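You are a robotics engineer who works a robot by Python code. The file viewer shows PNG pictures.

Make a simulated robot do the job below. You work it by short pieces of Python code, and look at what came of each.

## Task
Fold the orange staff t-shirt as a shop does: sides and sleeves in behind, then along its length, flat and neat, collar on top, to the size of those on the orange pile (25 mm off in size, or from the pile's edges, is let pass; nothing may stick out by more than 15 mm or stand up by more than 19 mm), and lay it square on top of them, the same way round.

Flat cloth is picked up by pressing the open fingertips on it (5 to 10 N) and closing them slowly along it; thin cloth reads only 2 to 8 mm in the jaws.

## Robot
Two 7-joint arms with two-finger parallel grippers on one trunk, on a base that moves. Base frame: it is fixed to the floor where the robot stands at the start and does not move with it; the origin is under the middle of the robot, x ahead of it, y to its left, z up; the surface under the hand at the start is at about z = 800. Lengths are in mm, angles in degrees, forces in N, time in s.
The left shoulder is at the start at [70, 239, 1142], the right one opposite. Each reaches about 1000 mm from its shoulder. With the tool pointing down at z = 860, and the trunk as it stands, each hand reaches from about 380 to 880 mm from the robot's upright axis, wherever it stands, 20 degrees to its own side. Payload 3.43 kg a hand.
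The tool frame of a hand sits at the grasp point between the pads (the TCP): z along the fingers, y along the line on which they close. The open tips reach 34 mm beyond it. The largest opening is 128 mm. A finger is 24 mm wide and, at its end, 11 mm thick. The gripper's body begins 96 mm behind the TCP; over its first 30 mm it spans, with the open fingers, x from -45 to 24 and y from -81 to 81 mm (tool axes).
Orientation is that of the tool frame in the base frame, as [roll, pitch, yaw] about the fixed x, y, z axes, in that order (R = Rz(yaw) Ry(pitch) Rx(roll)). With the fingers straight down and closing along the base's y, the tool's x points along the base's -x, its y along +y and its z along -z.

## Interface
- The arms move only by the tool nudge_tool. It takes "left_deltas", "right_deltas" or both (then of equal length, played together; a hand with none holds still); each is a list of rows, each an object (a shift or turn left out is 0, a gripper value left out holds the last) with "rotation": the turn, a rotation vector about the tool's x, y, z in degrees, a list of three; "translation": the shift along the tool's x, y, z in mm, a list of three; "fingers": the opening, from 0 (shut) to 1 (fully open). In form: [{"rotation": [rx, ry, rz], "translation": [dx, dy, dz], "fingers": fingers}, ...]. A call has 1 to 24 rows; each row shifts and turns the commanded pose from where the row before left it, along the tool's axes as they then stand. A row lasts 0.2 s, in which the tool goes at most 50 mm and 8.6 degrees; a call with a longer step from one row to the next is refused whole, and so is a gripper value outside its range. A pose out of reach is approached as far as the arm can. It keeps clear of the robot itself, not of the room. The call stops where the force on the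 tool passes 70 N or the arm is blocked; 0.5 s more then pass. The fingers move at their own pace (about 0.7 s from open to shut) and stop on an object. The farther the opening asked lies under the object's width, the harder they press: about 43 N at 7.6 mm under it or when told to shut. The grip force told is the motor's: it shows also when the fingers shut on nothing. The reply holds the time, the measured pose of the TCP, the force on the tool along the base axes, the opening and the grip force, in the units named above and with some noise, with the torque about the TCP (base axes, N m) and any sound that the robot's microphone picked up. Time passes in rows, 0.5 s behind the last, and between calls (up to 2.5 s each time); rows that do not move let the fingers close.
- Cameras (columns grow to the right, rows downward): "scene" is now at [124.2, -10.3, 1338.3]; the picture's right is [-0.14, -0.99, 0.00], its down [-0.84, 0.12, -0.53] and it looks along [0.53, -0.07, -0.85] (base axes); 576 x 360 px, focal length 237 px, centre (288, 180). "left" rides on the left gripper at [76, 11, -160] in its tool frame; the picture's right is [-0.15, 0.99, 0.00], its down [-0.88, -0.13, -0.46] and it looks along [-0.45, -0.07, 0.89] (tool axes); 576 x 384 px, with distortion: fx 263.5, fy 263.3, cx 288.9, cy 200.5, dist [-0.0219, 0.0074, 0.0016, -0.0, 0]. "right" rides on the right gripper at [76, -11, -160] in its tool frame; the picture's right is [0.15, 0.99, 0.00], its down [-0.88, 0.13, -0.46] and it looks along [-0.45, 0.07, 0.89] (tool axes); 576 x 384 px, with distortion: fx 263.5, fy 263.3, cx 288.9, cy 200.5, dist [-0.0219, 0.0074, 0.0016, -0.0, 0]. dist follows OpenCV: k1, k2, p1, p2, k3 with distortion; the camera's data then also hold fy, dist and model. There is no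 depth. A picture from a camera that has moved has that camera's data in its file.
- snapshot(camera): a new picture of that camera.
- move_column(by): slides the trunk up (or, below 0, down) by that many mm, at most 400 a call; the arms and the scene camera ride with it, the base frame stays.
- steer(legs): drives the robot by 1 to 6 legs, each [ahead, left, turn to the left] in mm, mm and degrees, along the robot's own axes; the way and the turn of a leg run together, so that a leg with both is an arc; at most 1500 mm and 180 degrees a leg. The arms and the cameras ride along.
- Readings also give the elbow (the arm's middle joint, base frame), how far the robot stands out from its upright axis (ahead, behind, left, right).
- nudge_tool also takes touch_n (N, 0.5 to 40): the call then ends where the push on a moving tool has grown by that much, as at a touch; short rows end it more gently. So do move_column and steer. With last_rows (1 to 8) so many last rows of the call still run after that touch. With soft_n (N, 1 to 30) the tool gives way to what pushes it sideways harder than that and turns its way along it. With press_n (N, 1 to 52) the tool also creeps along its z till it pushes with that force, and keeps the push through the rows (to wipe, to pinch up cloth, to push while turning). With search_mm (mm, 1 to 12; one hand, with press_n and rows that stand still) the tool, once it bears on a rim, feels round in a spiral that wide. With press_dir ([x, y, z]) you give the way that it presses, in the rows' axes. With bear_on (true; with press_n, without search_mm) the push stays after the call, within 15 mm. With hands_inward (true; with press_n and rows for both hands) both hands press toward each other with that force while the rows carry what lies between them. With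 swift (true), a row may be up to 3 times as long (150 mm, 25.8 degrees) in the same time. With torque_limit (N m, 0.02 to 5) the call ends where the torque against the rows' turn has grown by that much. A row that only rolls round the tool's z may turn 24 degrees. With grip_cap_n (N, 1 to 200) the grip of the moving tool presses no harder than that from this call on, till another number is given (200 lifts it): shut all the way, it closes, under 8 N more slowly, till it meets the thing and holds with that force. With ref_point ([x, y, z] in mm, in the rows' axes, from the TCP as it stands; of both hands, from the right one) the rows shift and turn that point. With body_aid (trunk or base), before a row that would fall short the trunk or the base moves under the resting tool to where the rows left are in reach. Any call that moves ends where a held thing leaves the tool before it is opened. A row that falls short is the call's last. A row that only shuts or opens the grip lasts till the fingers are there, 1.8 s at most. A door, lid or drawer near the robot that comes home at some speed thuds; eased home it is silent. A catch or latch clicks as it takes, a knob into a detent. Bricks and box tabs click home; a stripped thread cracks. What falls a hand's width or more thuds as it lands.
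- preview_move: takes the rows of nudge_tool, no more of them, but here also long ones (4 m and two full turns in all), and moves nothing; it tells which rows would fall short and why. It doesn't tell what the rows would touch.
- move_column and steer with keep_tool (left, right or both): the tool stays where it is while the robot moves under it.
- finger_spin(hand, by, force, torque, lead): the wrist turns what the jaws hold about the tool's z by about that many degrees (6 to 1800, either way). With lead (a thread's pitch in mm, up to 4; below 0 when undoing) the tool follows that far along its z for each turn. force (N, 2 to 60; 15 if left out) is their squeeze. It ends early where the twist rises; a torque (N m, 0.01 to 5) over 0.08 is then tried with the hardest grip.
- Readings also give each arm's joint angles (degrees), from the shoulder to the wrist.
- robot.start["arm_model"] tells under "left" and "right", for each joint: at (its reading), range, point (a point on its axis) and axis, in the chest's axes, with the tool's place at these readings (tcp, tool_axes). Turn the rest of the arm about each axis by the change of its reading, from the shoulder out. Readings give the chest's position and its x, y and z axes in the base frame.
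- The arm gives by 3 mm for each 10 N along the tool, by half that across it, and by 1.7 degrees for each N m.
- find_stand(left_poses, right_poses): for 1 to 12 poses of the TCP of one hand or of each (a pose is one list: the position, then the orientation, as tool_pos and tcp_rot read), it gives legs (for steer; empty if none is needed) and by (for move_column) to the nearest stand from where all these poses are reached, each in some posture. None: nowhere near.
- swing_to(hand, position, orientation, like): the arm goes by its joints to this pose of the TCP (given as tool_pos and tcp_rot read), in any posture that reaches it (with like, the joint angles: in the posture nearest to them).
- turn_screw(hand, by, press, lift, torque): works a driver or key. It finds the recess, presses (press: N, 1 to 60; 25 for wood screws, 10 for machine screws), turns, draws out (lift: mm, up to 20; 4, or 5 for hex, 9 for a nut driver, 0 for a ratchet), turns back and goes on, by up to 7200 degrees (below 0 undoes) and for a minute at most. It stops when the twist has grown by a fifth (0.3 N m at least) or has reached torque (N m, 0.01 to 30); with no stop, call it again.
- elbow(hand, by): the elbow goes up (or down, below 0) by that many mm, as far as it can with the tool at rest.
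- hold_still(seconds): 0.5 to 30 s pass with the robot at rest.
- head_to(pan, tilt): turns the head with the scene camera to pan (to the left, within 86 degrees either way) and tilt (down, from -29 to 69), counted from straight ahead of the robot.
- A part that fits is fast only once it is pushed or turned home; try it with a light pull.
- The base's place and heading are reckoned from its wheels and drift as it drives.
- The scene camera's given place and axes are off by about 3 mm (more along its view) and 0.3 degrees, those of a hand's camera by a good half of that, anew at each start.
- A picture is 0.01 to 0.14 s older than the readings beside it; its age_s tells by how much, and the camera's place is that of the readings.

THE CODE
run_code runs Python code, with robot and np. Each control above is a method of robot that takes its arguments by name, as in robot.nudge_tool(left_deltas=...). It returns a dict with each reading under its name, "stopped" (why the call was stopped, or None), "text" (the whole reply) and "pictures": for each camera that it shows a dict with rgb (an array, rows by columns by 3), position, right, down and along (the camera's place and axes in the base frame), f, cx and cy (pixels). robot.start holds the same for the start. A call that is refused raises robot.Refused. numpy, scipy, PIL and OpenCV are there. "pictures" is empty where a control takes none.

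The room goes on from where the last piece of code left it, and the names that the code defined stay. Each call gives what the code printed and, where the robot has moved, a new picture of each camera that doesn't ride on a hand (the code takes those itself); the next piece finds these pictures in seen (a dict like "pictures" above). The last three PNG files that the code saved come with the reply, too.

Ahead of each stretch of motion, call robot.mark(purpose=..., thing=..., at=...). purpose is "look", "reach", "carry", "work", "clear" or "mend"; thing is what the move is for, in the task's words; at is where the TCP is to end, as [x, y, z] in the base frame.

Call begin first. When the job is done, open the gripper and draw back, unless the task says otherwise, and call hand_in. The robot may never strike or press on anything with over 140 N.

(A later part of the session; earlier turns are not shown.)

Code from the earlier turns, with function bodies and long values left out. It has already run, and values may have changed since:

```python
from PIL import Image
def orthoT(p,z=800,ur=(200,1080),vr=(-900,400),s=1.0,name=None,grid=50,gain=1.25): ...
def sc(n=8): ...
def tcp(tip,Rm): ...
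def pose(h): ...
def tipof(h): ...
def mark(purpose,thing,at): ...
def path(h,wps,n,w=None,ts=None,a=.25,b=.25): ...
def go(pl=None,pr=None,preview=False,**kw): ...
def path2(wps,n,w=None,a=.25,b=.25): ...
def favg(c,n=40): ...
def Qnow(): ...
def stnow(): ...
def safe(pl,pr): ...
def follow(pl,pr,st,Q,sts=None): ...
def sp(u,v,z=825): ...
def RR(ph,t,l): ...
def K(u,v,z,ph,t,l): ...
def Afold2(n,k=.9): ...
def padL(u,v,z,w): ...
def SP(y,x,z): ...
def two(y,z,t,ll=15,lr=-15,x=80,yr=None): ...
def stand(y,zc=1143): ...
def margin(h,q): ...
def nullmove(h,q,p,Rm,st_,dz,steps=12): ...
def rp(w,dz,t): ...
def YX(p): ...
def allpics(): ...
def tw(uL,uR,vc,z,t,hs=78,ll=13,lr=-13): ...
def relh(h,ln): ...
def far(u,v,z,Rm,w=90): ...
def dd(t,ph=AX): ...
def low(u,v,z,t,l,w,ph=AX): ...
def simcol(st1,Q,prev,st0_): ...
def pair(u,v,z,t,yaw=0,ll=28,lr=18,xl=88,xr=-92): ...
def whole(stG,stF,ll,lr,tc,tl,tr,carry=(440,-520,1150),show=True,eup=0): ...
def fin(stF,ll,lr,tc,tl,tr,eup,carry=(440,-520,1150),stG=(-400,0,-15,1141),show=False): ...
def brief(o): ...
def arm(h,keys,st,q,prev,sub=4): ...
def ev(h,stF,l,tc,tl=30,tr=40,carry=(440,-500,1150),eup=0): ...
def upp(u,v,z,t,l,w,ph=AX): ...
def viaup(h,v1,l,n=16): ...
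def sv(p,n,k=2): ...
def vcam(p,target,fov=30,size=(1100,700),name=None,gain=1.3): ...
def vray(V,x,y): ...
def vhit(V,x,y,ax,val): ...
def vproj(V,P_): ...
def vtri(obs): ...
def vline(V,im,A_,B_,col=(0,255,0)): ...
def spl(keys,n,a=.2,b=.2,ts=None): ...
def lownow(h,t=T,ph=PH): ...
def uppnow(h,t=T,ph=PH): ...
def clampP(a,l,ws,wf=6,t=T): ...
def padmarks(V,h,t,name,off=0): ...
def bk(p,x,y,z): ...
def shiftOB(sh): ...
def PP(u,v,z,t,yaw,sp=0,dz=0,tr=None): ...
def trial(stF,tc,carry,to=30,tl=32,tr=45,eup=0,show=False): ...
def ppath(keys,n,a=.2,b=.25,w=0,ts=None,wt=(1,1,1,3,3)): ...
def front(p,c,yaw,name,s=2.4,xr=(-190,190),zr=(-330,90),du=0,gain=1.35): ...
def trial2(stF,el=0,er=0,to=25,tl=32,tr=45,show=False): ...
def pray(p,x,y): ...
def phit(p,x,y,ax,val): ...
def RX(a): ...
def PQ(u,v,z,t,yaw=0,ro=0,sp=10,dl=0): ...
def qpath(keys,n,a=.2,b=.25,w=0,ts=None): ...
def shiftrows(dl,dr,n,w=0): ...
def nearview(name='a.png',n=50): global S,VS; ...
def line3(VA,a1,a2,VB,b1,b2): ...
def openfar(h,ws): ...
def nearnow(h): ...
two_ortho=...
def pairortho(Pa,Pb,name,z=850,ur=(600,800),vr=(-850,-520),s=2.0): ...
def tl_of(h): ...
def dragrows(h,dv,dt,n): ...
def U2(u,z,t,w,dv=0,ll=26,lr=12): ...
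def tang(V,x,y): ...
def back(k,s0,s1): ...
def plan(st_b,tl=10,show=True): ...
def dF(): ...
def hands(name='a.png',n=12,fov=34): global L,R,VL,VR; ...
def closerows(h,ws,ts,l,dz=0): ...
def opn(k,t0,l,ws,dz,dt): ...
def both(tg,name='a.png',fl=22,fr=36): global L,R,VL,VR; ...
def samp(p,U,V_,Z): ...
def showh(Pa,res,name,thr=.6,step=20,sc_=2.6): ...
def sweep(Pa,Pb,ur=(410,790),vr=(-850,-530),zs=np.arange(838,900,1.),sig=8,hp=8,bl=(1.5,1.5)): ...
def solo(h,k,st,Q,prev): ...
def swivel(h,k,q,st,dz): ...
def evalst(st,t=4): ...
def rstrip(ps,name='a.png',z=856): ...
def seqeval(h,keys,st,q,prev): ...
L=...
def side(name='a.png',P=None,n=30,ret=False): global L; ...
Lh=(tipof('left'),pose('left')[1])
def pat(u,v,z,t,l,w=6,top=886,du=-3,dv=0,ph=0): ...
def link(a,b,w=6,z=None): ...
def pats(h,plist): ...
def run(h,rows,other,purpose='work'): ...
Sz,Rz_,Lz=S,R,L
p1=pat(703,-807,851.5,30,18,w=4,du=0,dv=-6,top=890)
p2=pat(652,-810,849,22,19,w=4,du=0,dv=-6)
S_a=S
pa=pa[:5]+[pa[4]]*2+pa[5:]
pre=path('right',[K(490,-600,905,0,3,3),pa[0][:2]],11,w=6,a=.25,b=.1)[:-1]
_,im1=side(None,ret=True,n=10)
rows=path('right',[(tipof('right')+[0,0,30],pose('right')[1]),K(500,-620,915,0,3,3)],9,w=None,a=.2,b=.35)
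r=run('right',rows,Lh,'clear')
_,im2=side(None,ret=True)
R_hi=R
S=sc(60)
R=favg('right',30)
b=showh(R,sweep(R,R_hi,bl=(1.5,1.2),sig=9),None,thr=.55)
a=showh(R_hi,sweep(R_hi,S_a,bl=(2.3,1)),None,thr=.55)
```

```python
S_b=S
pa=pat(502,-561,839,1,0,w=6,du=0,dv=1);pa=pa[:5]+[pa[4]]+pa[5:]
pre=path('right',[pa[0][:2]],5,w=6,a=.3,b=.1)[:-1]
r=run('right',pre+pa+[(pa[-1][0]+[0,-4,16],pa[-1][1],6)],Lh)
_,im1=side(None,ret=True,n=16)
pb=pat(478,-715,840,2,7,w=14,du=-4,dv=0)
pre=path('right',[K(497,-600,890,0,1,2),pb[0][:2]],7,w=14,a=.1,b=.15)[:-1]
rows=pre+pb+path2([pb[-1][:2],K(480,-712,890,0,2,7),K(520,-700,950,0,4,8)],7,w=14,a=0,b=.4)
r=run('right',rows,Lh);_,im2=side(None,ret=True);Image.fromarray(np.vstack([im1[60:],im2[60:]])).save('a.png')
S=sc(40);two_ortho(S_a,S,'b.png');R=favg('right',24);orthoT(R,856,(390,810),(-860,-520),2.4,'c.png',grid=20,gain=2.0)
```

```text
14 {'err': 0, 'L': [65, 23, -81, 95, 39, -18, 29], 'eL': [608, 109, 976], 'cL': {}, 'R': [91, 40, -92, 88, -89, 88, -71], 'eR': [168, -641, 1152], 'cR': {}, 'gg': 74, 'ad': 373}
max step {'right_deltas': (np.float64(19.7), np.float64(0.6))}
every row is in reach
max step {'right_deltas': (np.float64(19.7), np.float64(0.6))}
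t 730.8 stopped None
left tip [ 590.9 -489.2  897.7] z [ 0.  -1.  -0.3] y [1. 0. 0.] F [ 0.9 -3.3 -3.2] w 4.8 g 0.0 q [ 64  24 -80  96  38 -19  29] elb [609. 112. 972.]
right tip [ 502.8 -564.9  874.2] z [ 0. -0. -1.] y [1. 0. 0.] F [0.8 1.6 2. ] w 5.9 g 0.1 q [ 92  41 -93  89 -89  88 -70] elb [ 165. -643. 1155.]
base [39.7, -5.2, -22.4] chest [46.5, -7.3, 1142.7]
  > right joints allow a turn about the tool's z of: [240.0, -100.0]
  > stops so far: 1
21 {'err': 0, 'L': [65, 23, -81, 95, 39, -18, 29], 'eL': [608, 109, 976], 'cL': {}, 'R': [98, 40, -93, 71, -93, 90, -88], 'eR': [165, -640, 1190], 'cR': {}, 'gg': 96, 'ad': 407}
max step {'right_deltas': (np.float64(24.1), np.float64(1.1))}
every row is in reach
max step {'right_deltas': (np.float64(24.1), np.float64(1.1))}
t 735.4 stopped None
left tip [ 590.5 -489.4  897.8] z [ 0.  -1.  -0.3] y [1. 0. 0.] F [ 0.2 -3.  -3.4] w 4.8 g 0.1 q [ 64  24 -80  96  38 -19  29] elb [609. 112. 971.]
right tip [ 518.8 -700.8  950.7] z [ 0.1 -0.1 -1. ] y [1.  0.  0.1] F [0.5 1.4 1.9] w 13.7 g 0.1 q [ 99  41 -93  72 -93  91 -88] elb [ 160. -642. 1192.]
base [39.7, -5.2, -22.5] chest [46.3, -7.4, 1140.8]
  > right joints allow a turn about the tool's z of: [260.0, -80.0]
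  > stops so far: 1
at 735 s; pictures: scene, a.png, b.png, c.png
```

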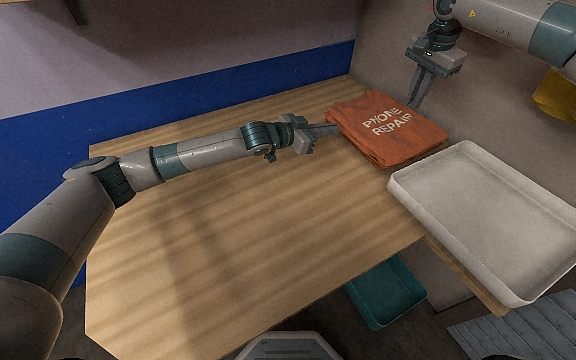

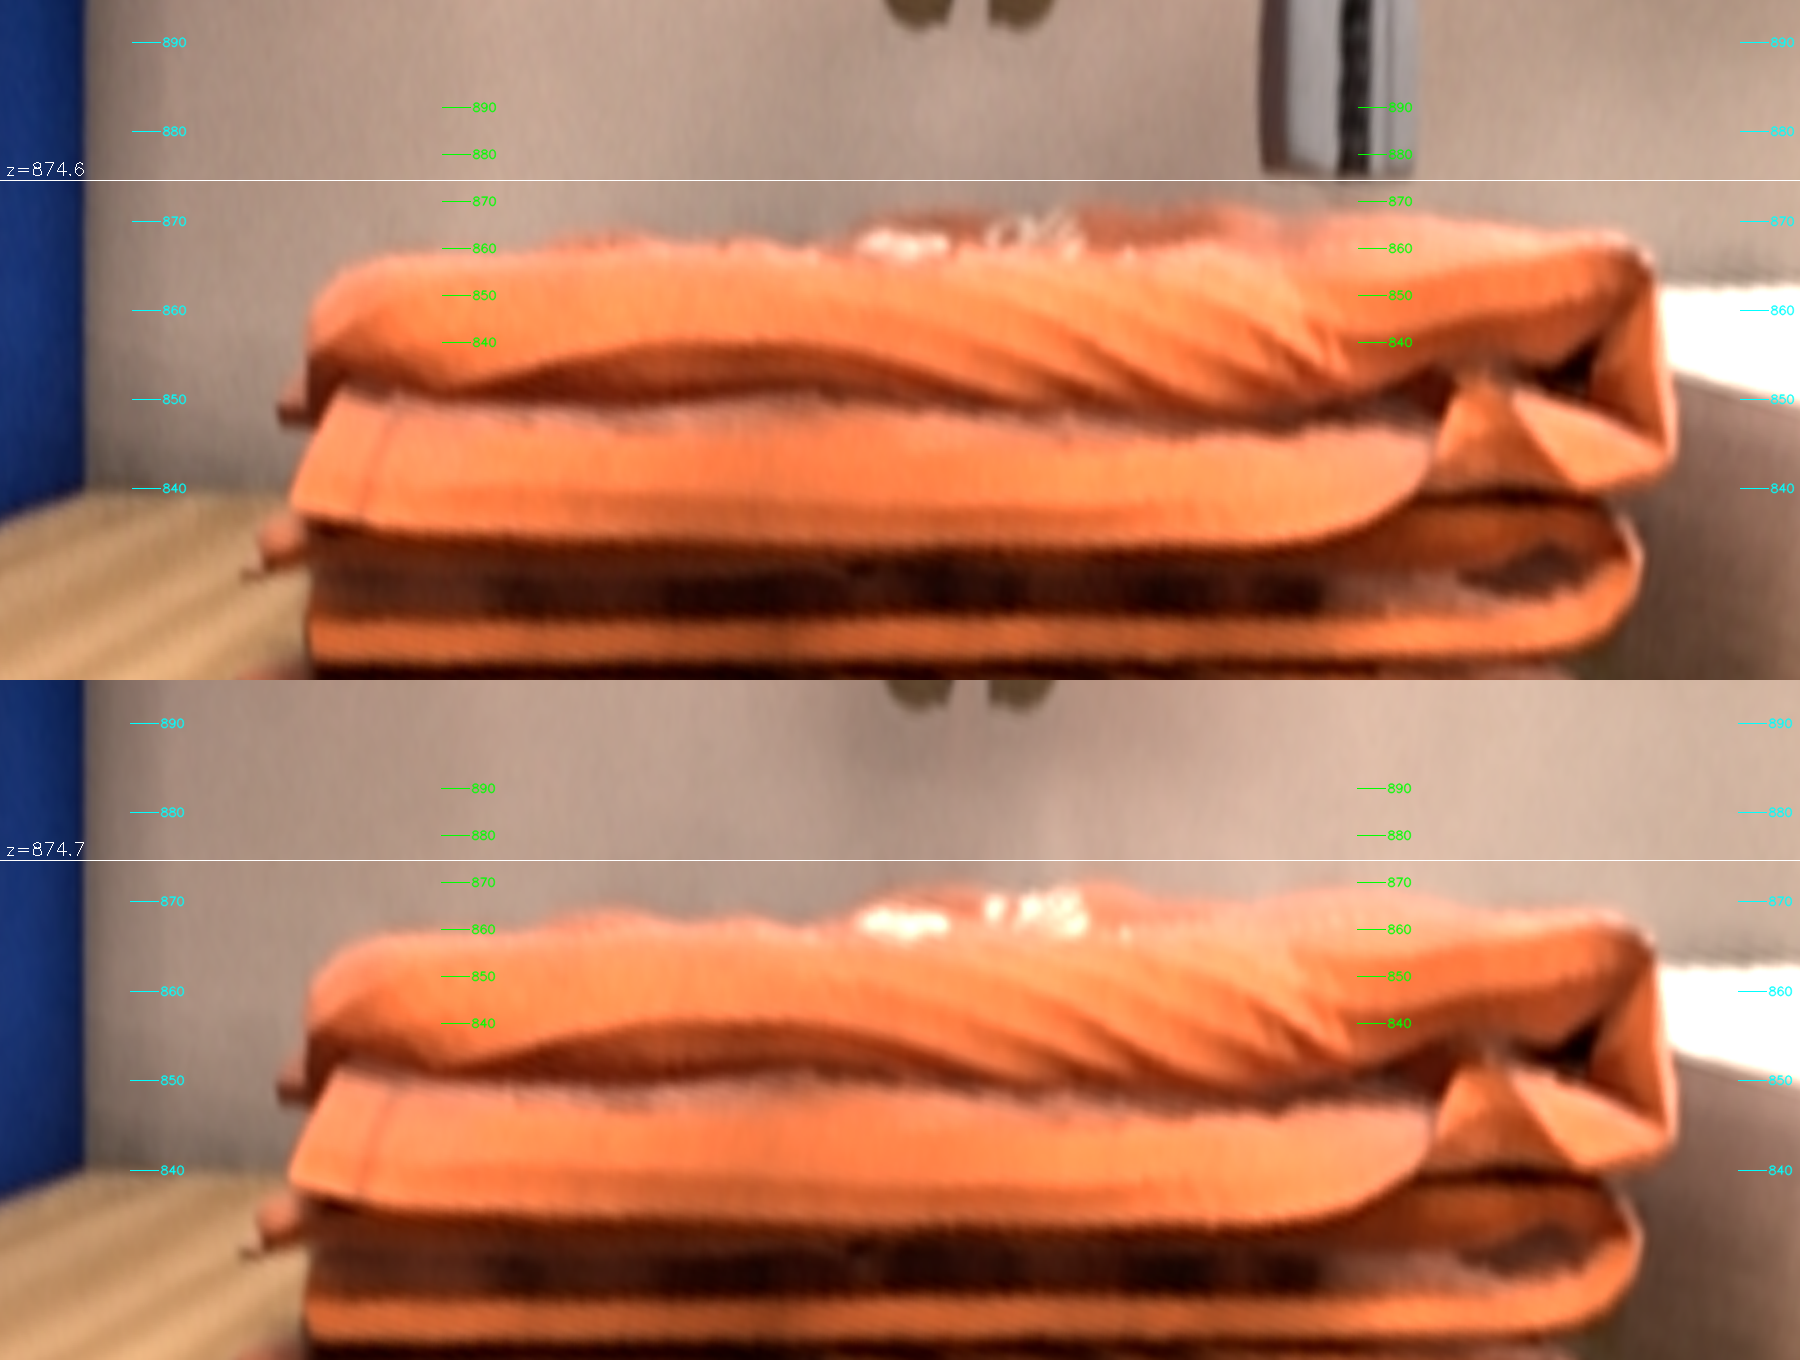

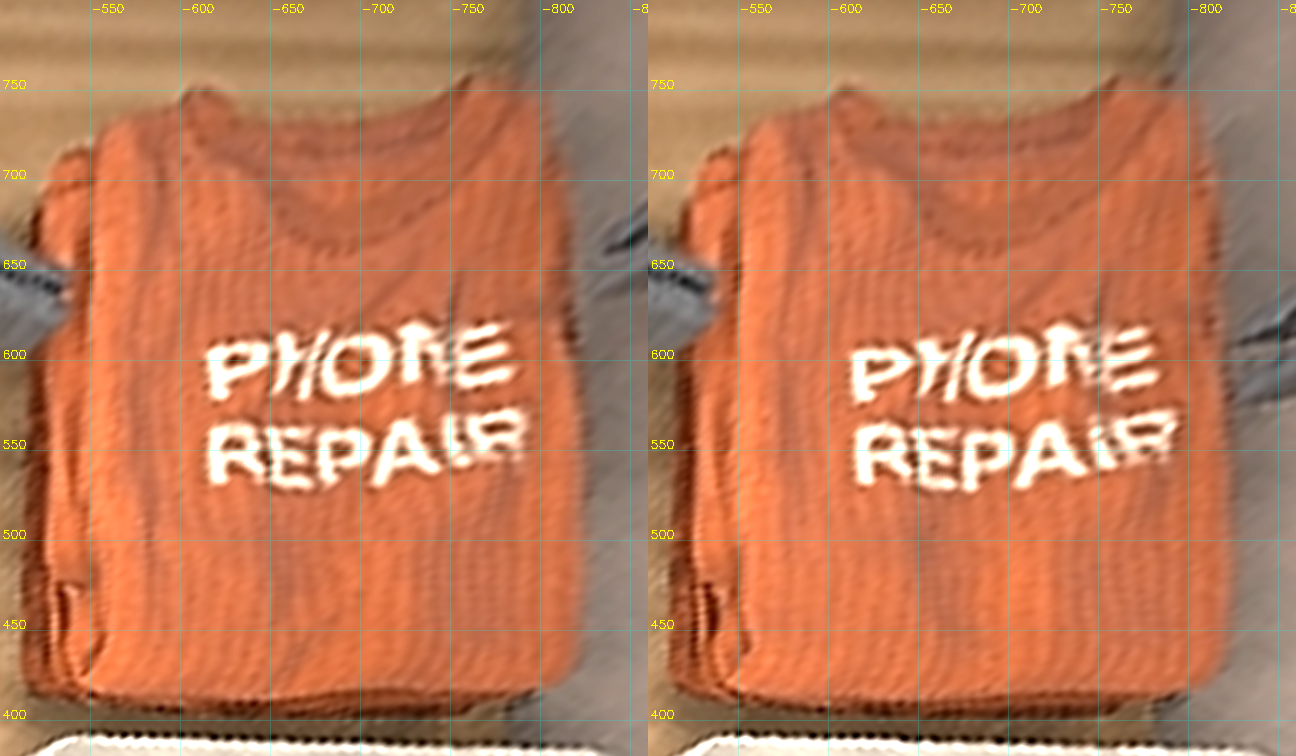

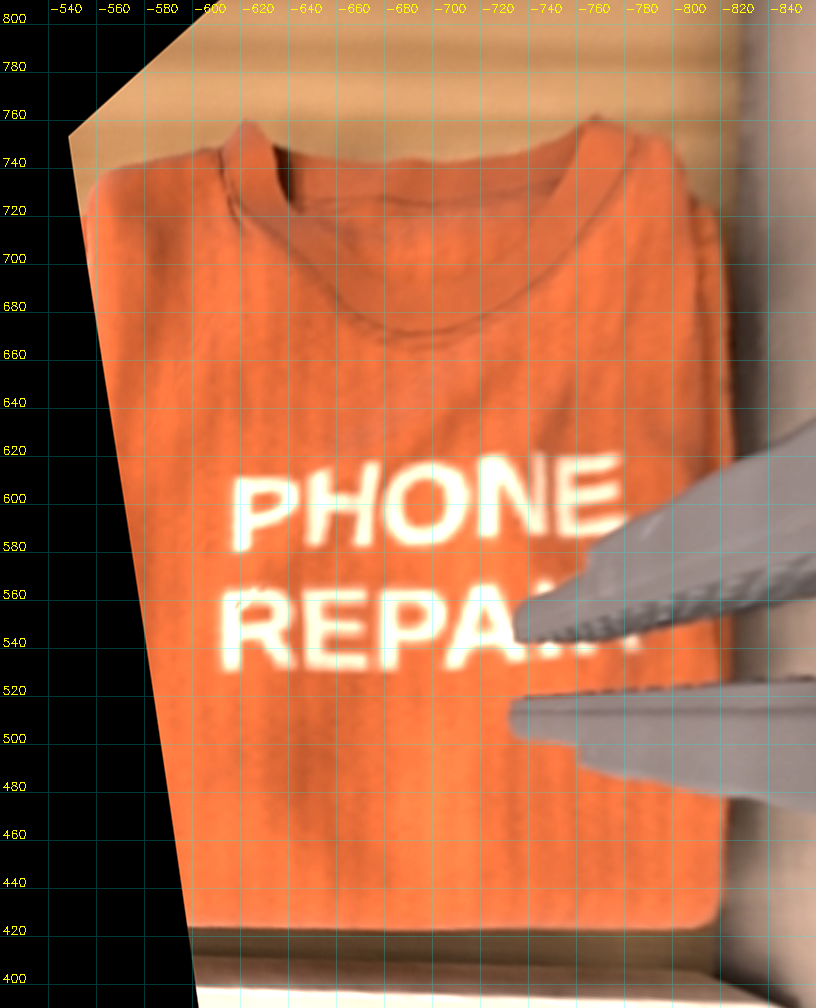

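```python
kl=K(540,-300,985,0,0,55);kr=K(400,-540,1015,0,8,5)
n=12;ws=list(np.minimum(128,np.linspace(20,170,n)))
pl=path('left',[K(585,-455,915,0,0,72),kl],n,w=ws);pr=path('right',[K(495,-670,980,0,5,7),kr],n,w=ws)
res=follow(pl,pr,stnow(),Qnow())[1];print(res)
if res['err']<2 and min(list(res['cR'].values())+list(res['cL'].values())+[99])>10 and res['gg']>40 and safe(pl,pr):
    mark('clear','orange staff t-shirt',tcp(*kr))
    go(pl,pr)
    S=sc(40);L=favg('left',20);R=favg('right',20)
    sv(S,'a.png');sv(L,'b.png');sv(R,'c.png')
```

```text
{'err': 0, 'L': [85, 44, -85, 127, 62, -44, 33], 'eL': [638, 244, 1119], 'cL': {}, 'R': [105, 53, -88, 113, -84, 95, -58], 'eR': [66, -667, 1219], 'cR': {'elbow-yellow': 39, 'upper-yellow': 42}, 'gg': 207, 'ad': 479}
max step {'left_deltas': (np.float64(21.8), np.float64(2.1)), 'right_deltas': (np.float64(22.5), np.float64(0.6))}
every row is in reach
max step {'left_deltas': (np.float64(21.8), np.float64(2.1)), 'right_deltas': (np.float64(22.5), np.float64(0.6))}
t 738.3 stopped None
left tip [ 540.3 -299.8  984.6] z [-0.  -0.8 -0.6] y [ 1. -0. -0.] F [-0.3 -2.4 -2.3] w 128.0 g 0.0 q [ 85  44 -84 128  61 -44  34] elb [ 640.  246. 1118.]
right tip [ 401.1 -539.3 1013.7] z [ 0.1 -0.1 -1. ] y [ 1.  -0.   0.1] F [0.3 1.4 1.6] w 127.6 g 0.1 q [106  53 -88 115 -85  96 -57] elb [  67. -668. 1219.]
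base [39.7, -5.2, -22.5] chest [45.5, -6.5, 1141.9]
  > left joints allow a turn about the tool's z of: [310.0, -180.0]
  > right joints allow a turn about the tool's z of: [230.0, -110.0]
  > stops so far: 1
at 738 s; pictures: scene, a.png, b.png, c.png
```

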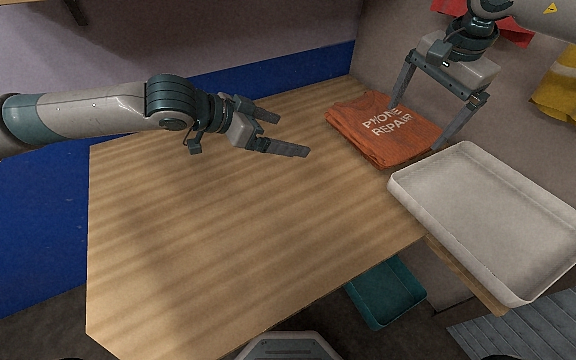

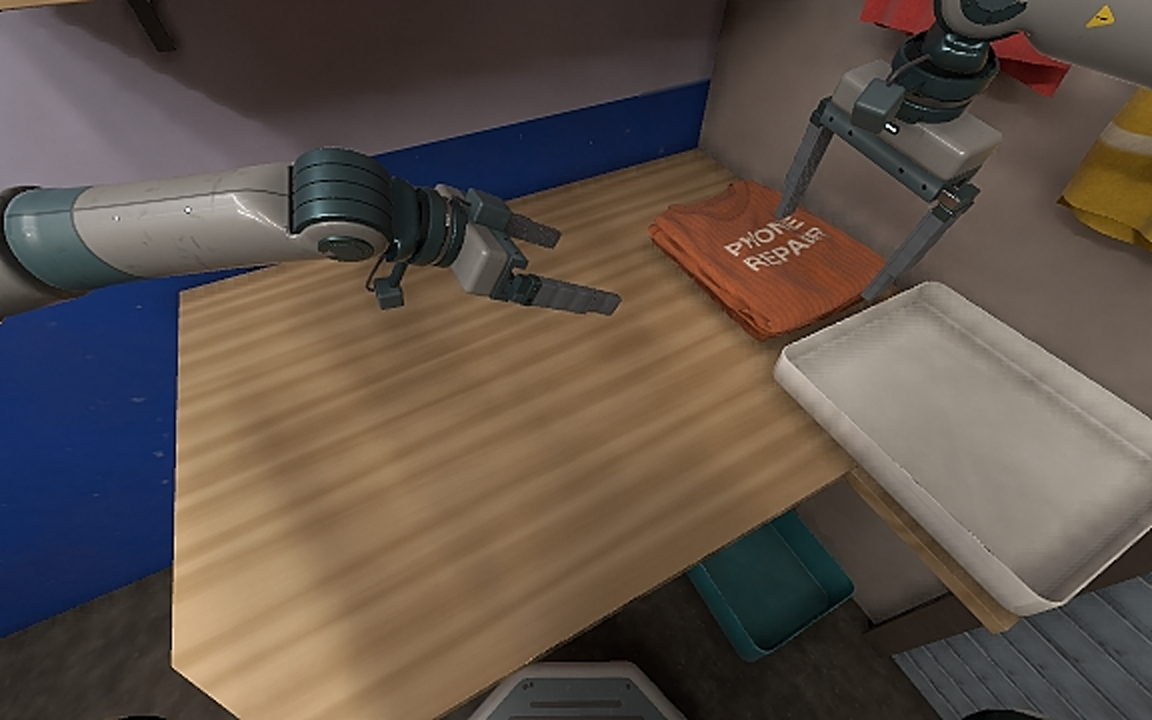

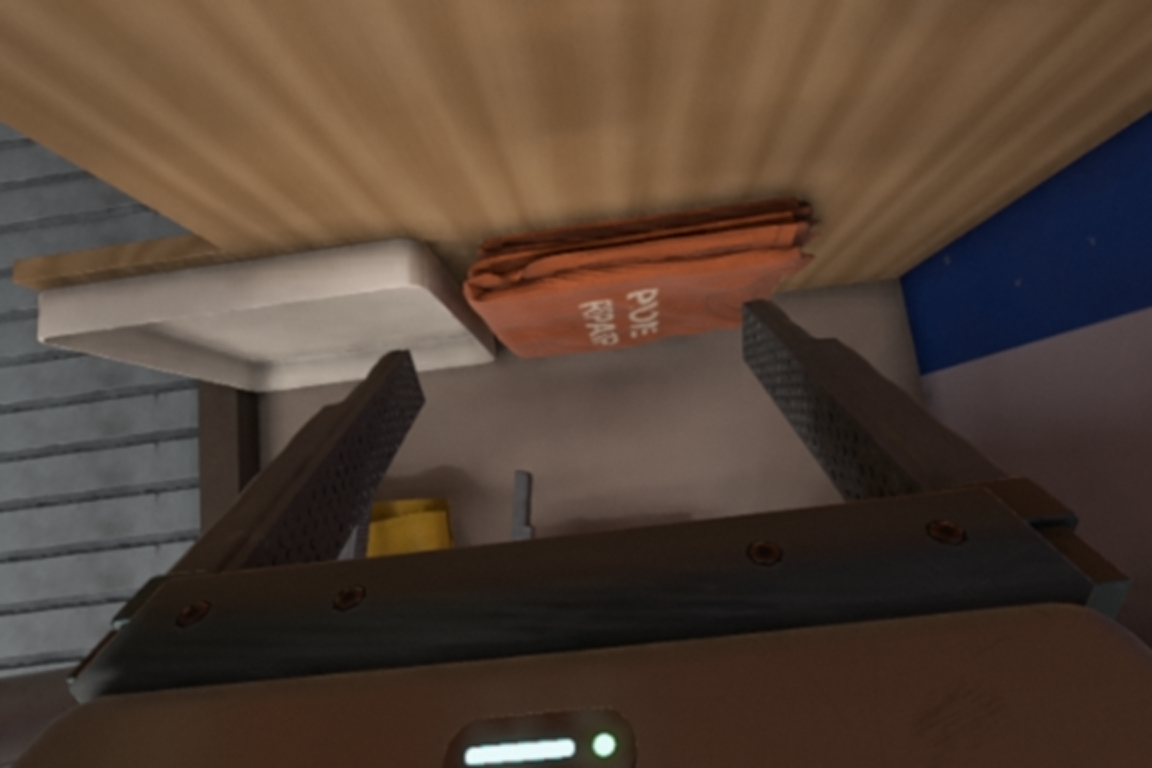

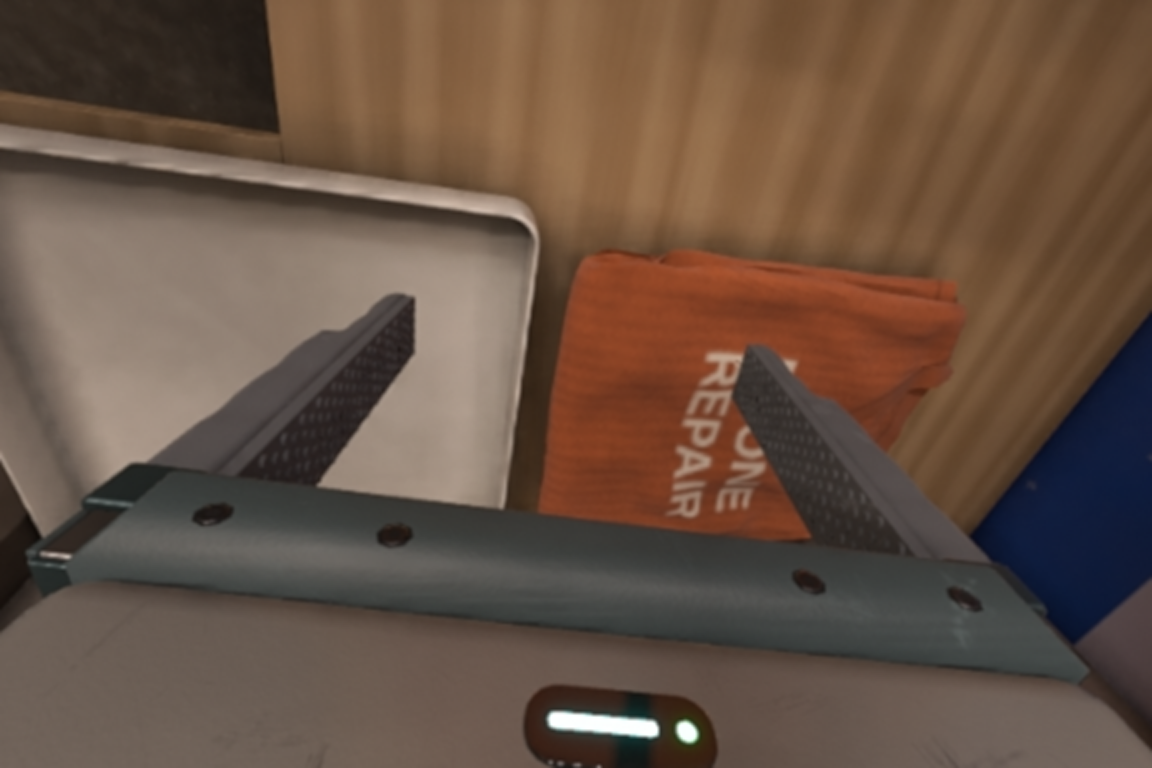

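Request:
hand_in()

```text
Handed in.
```

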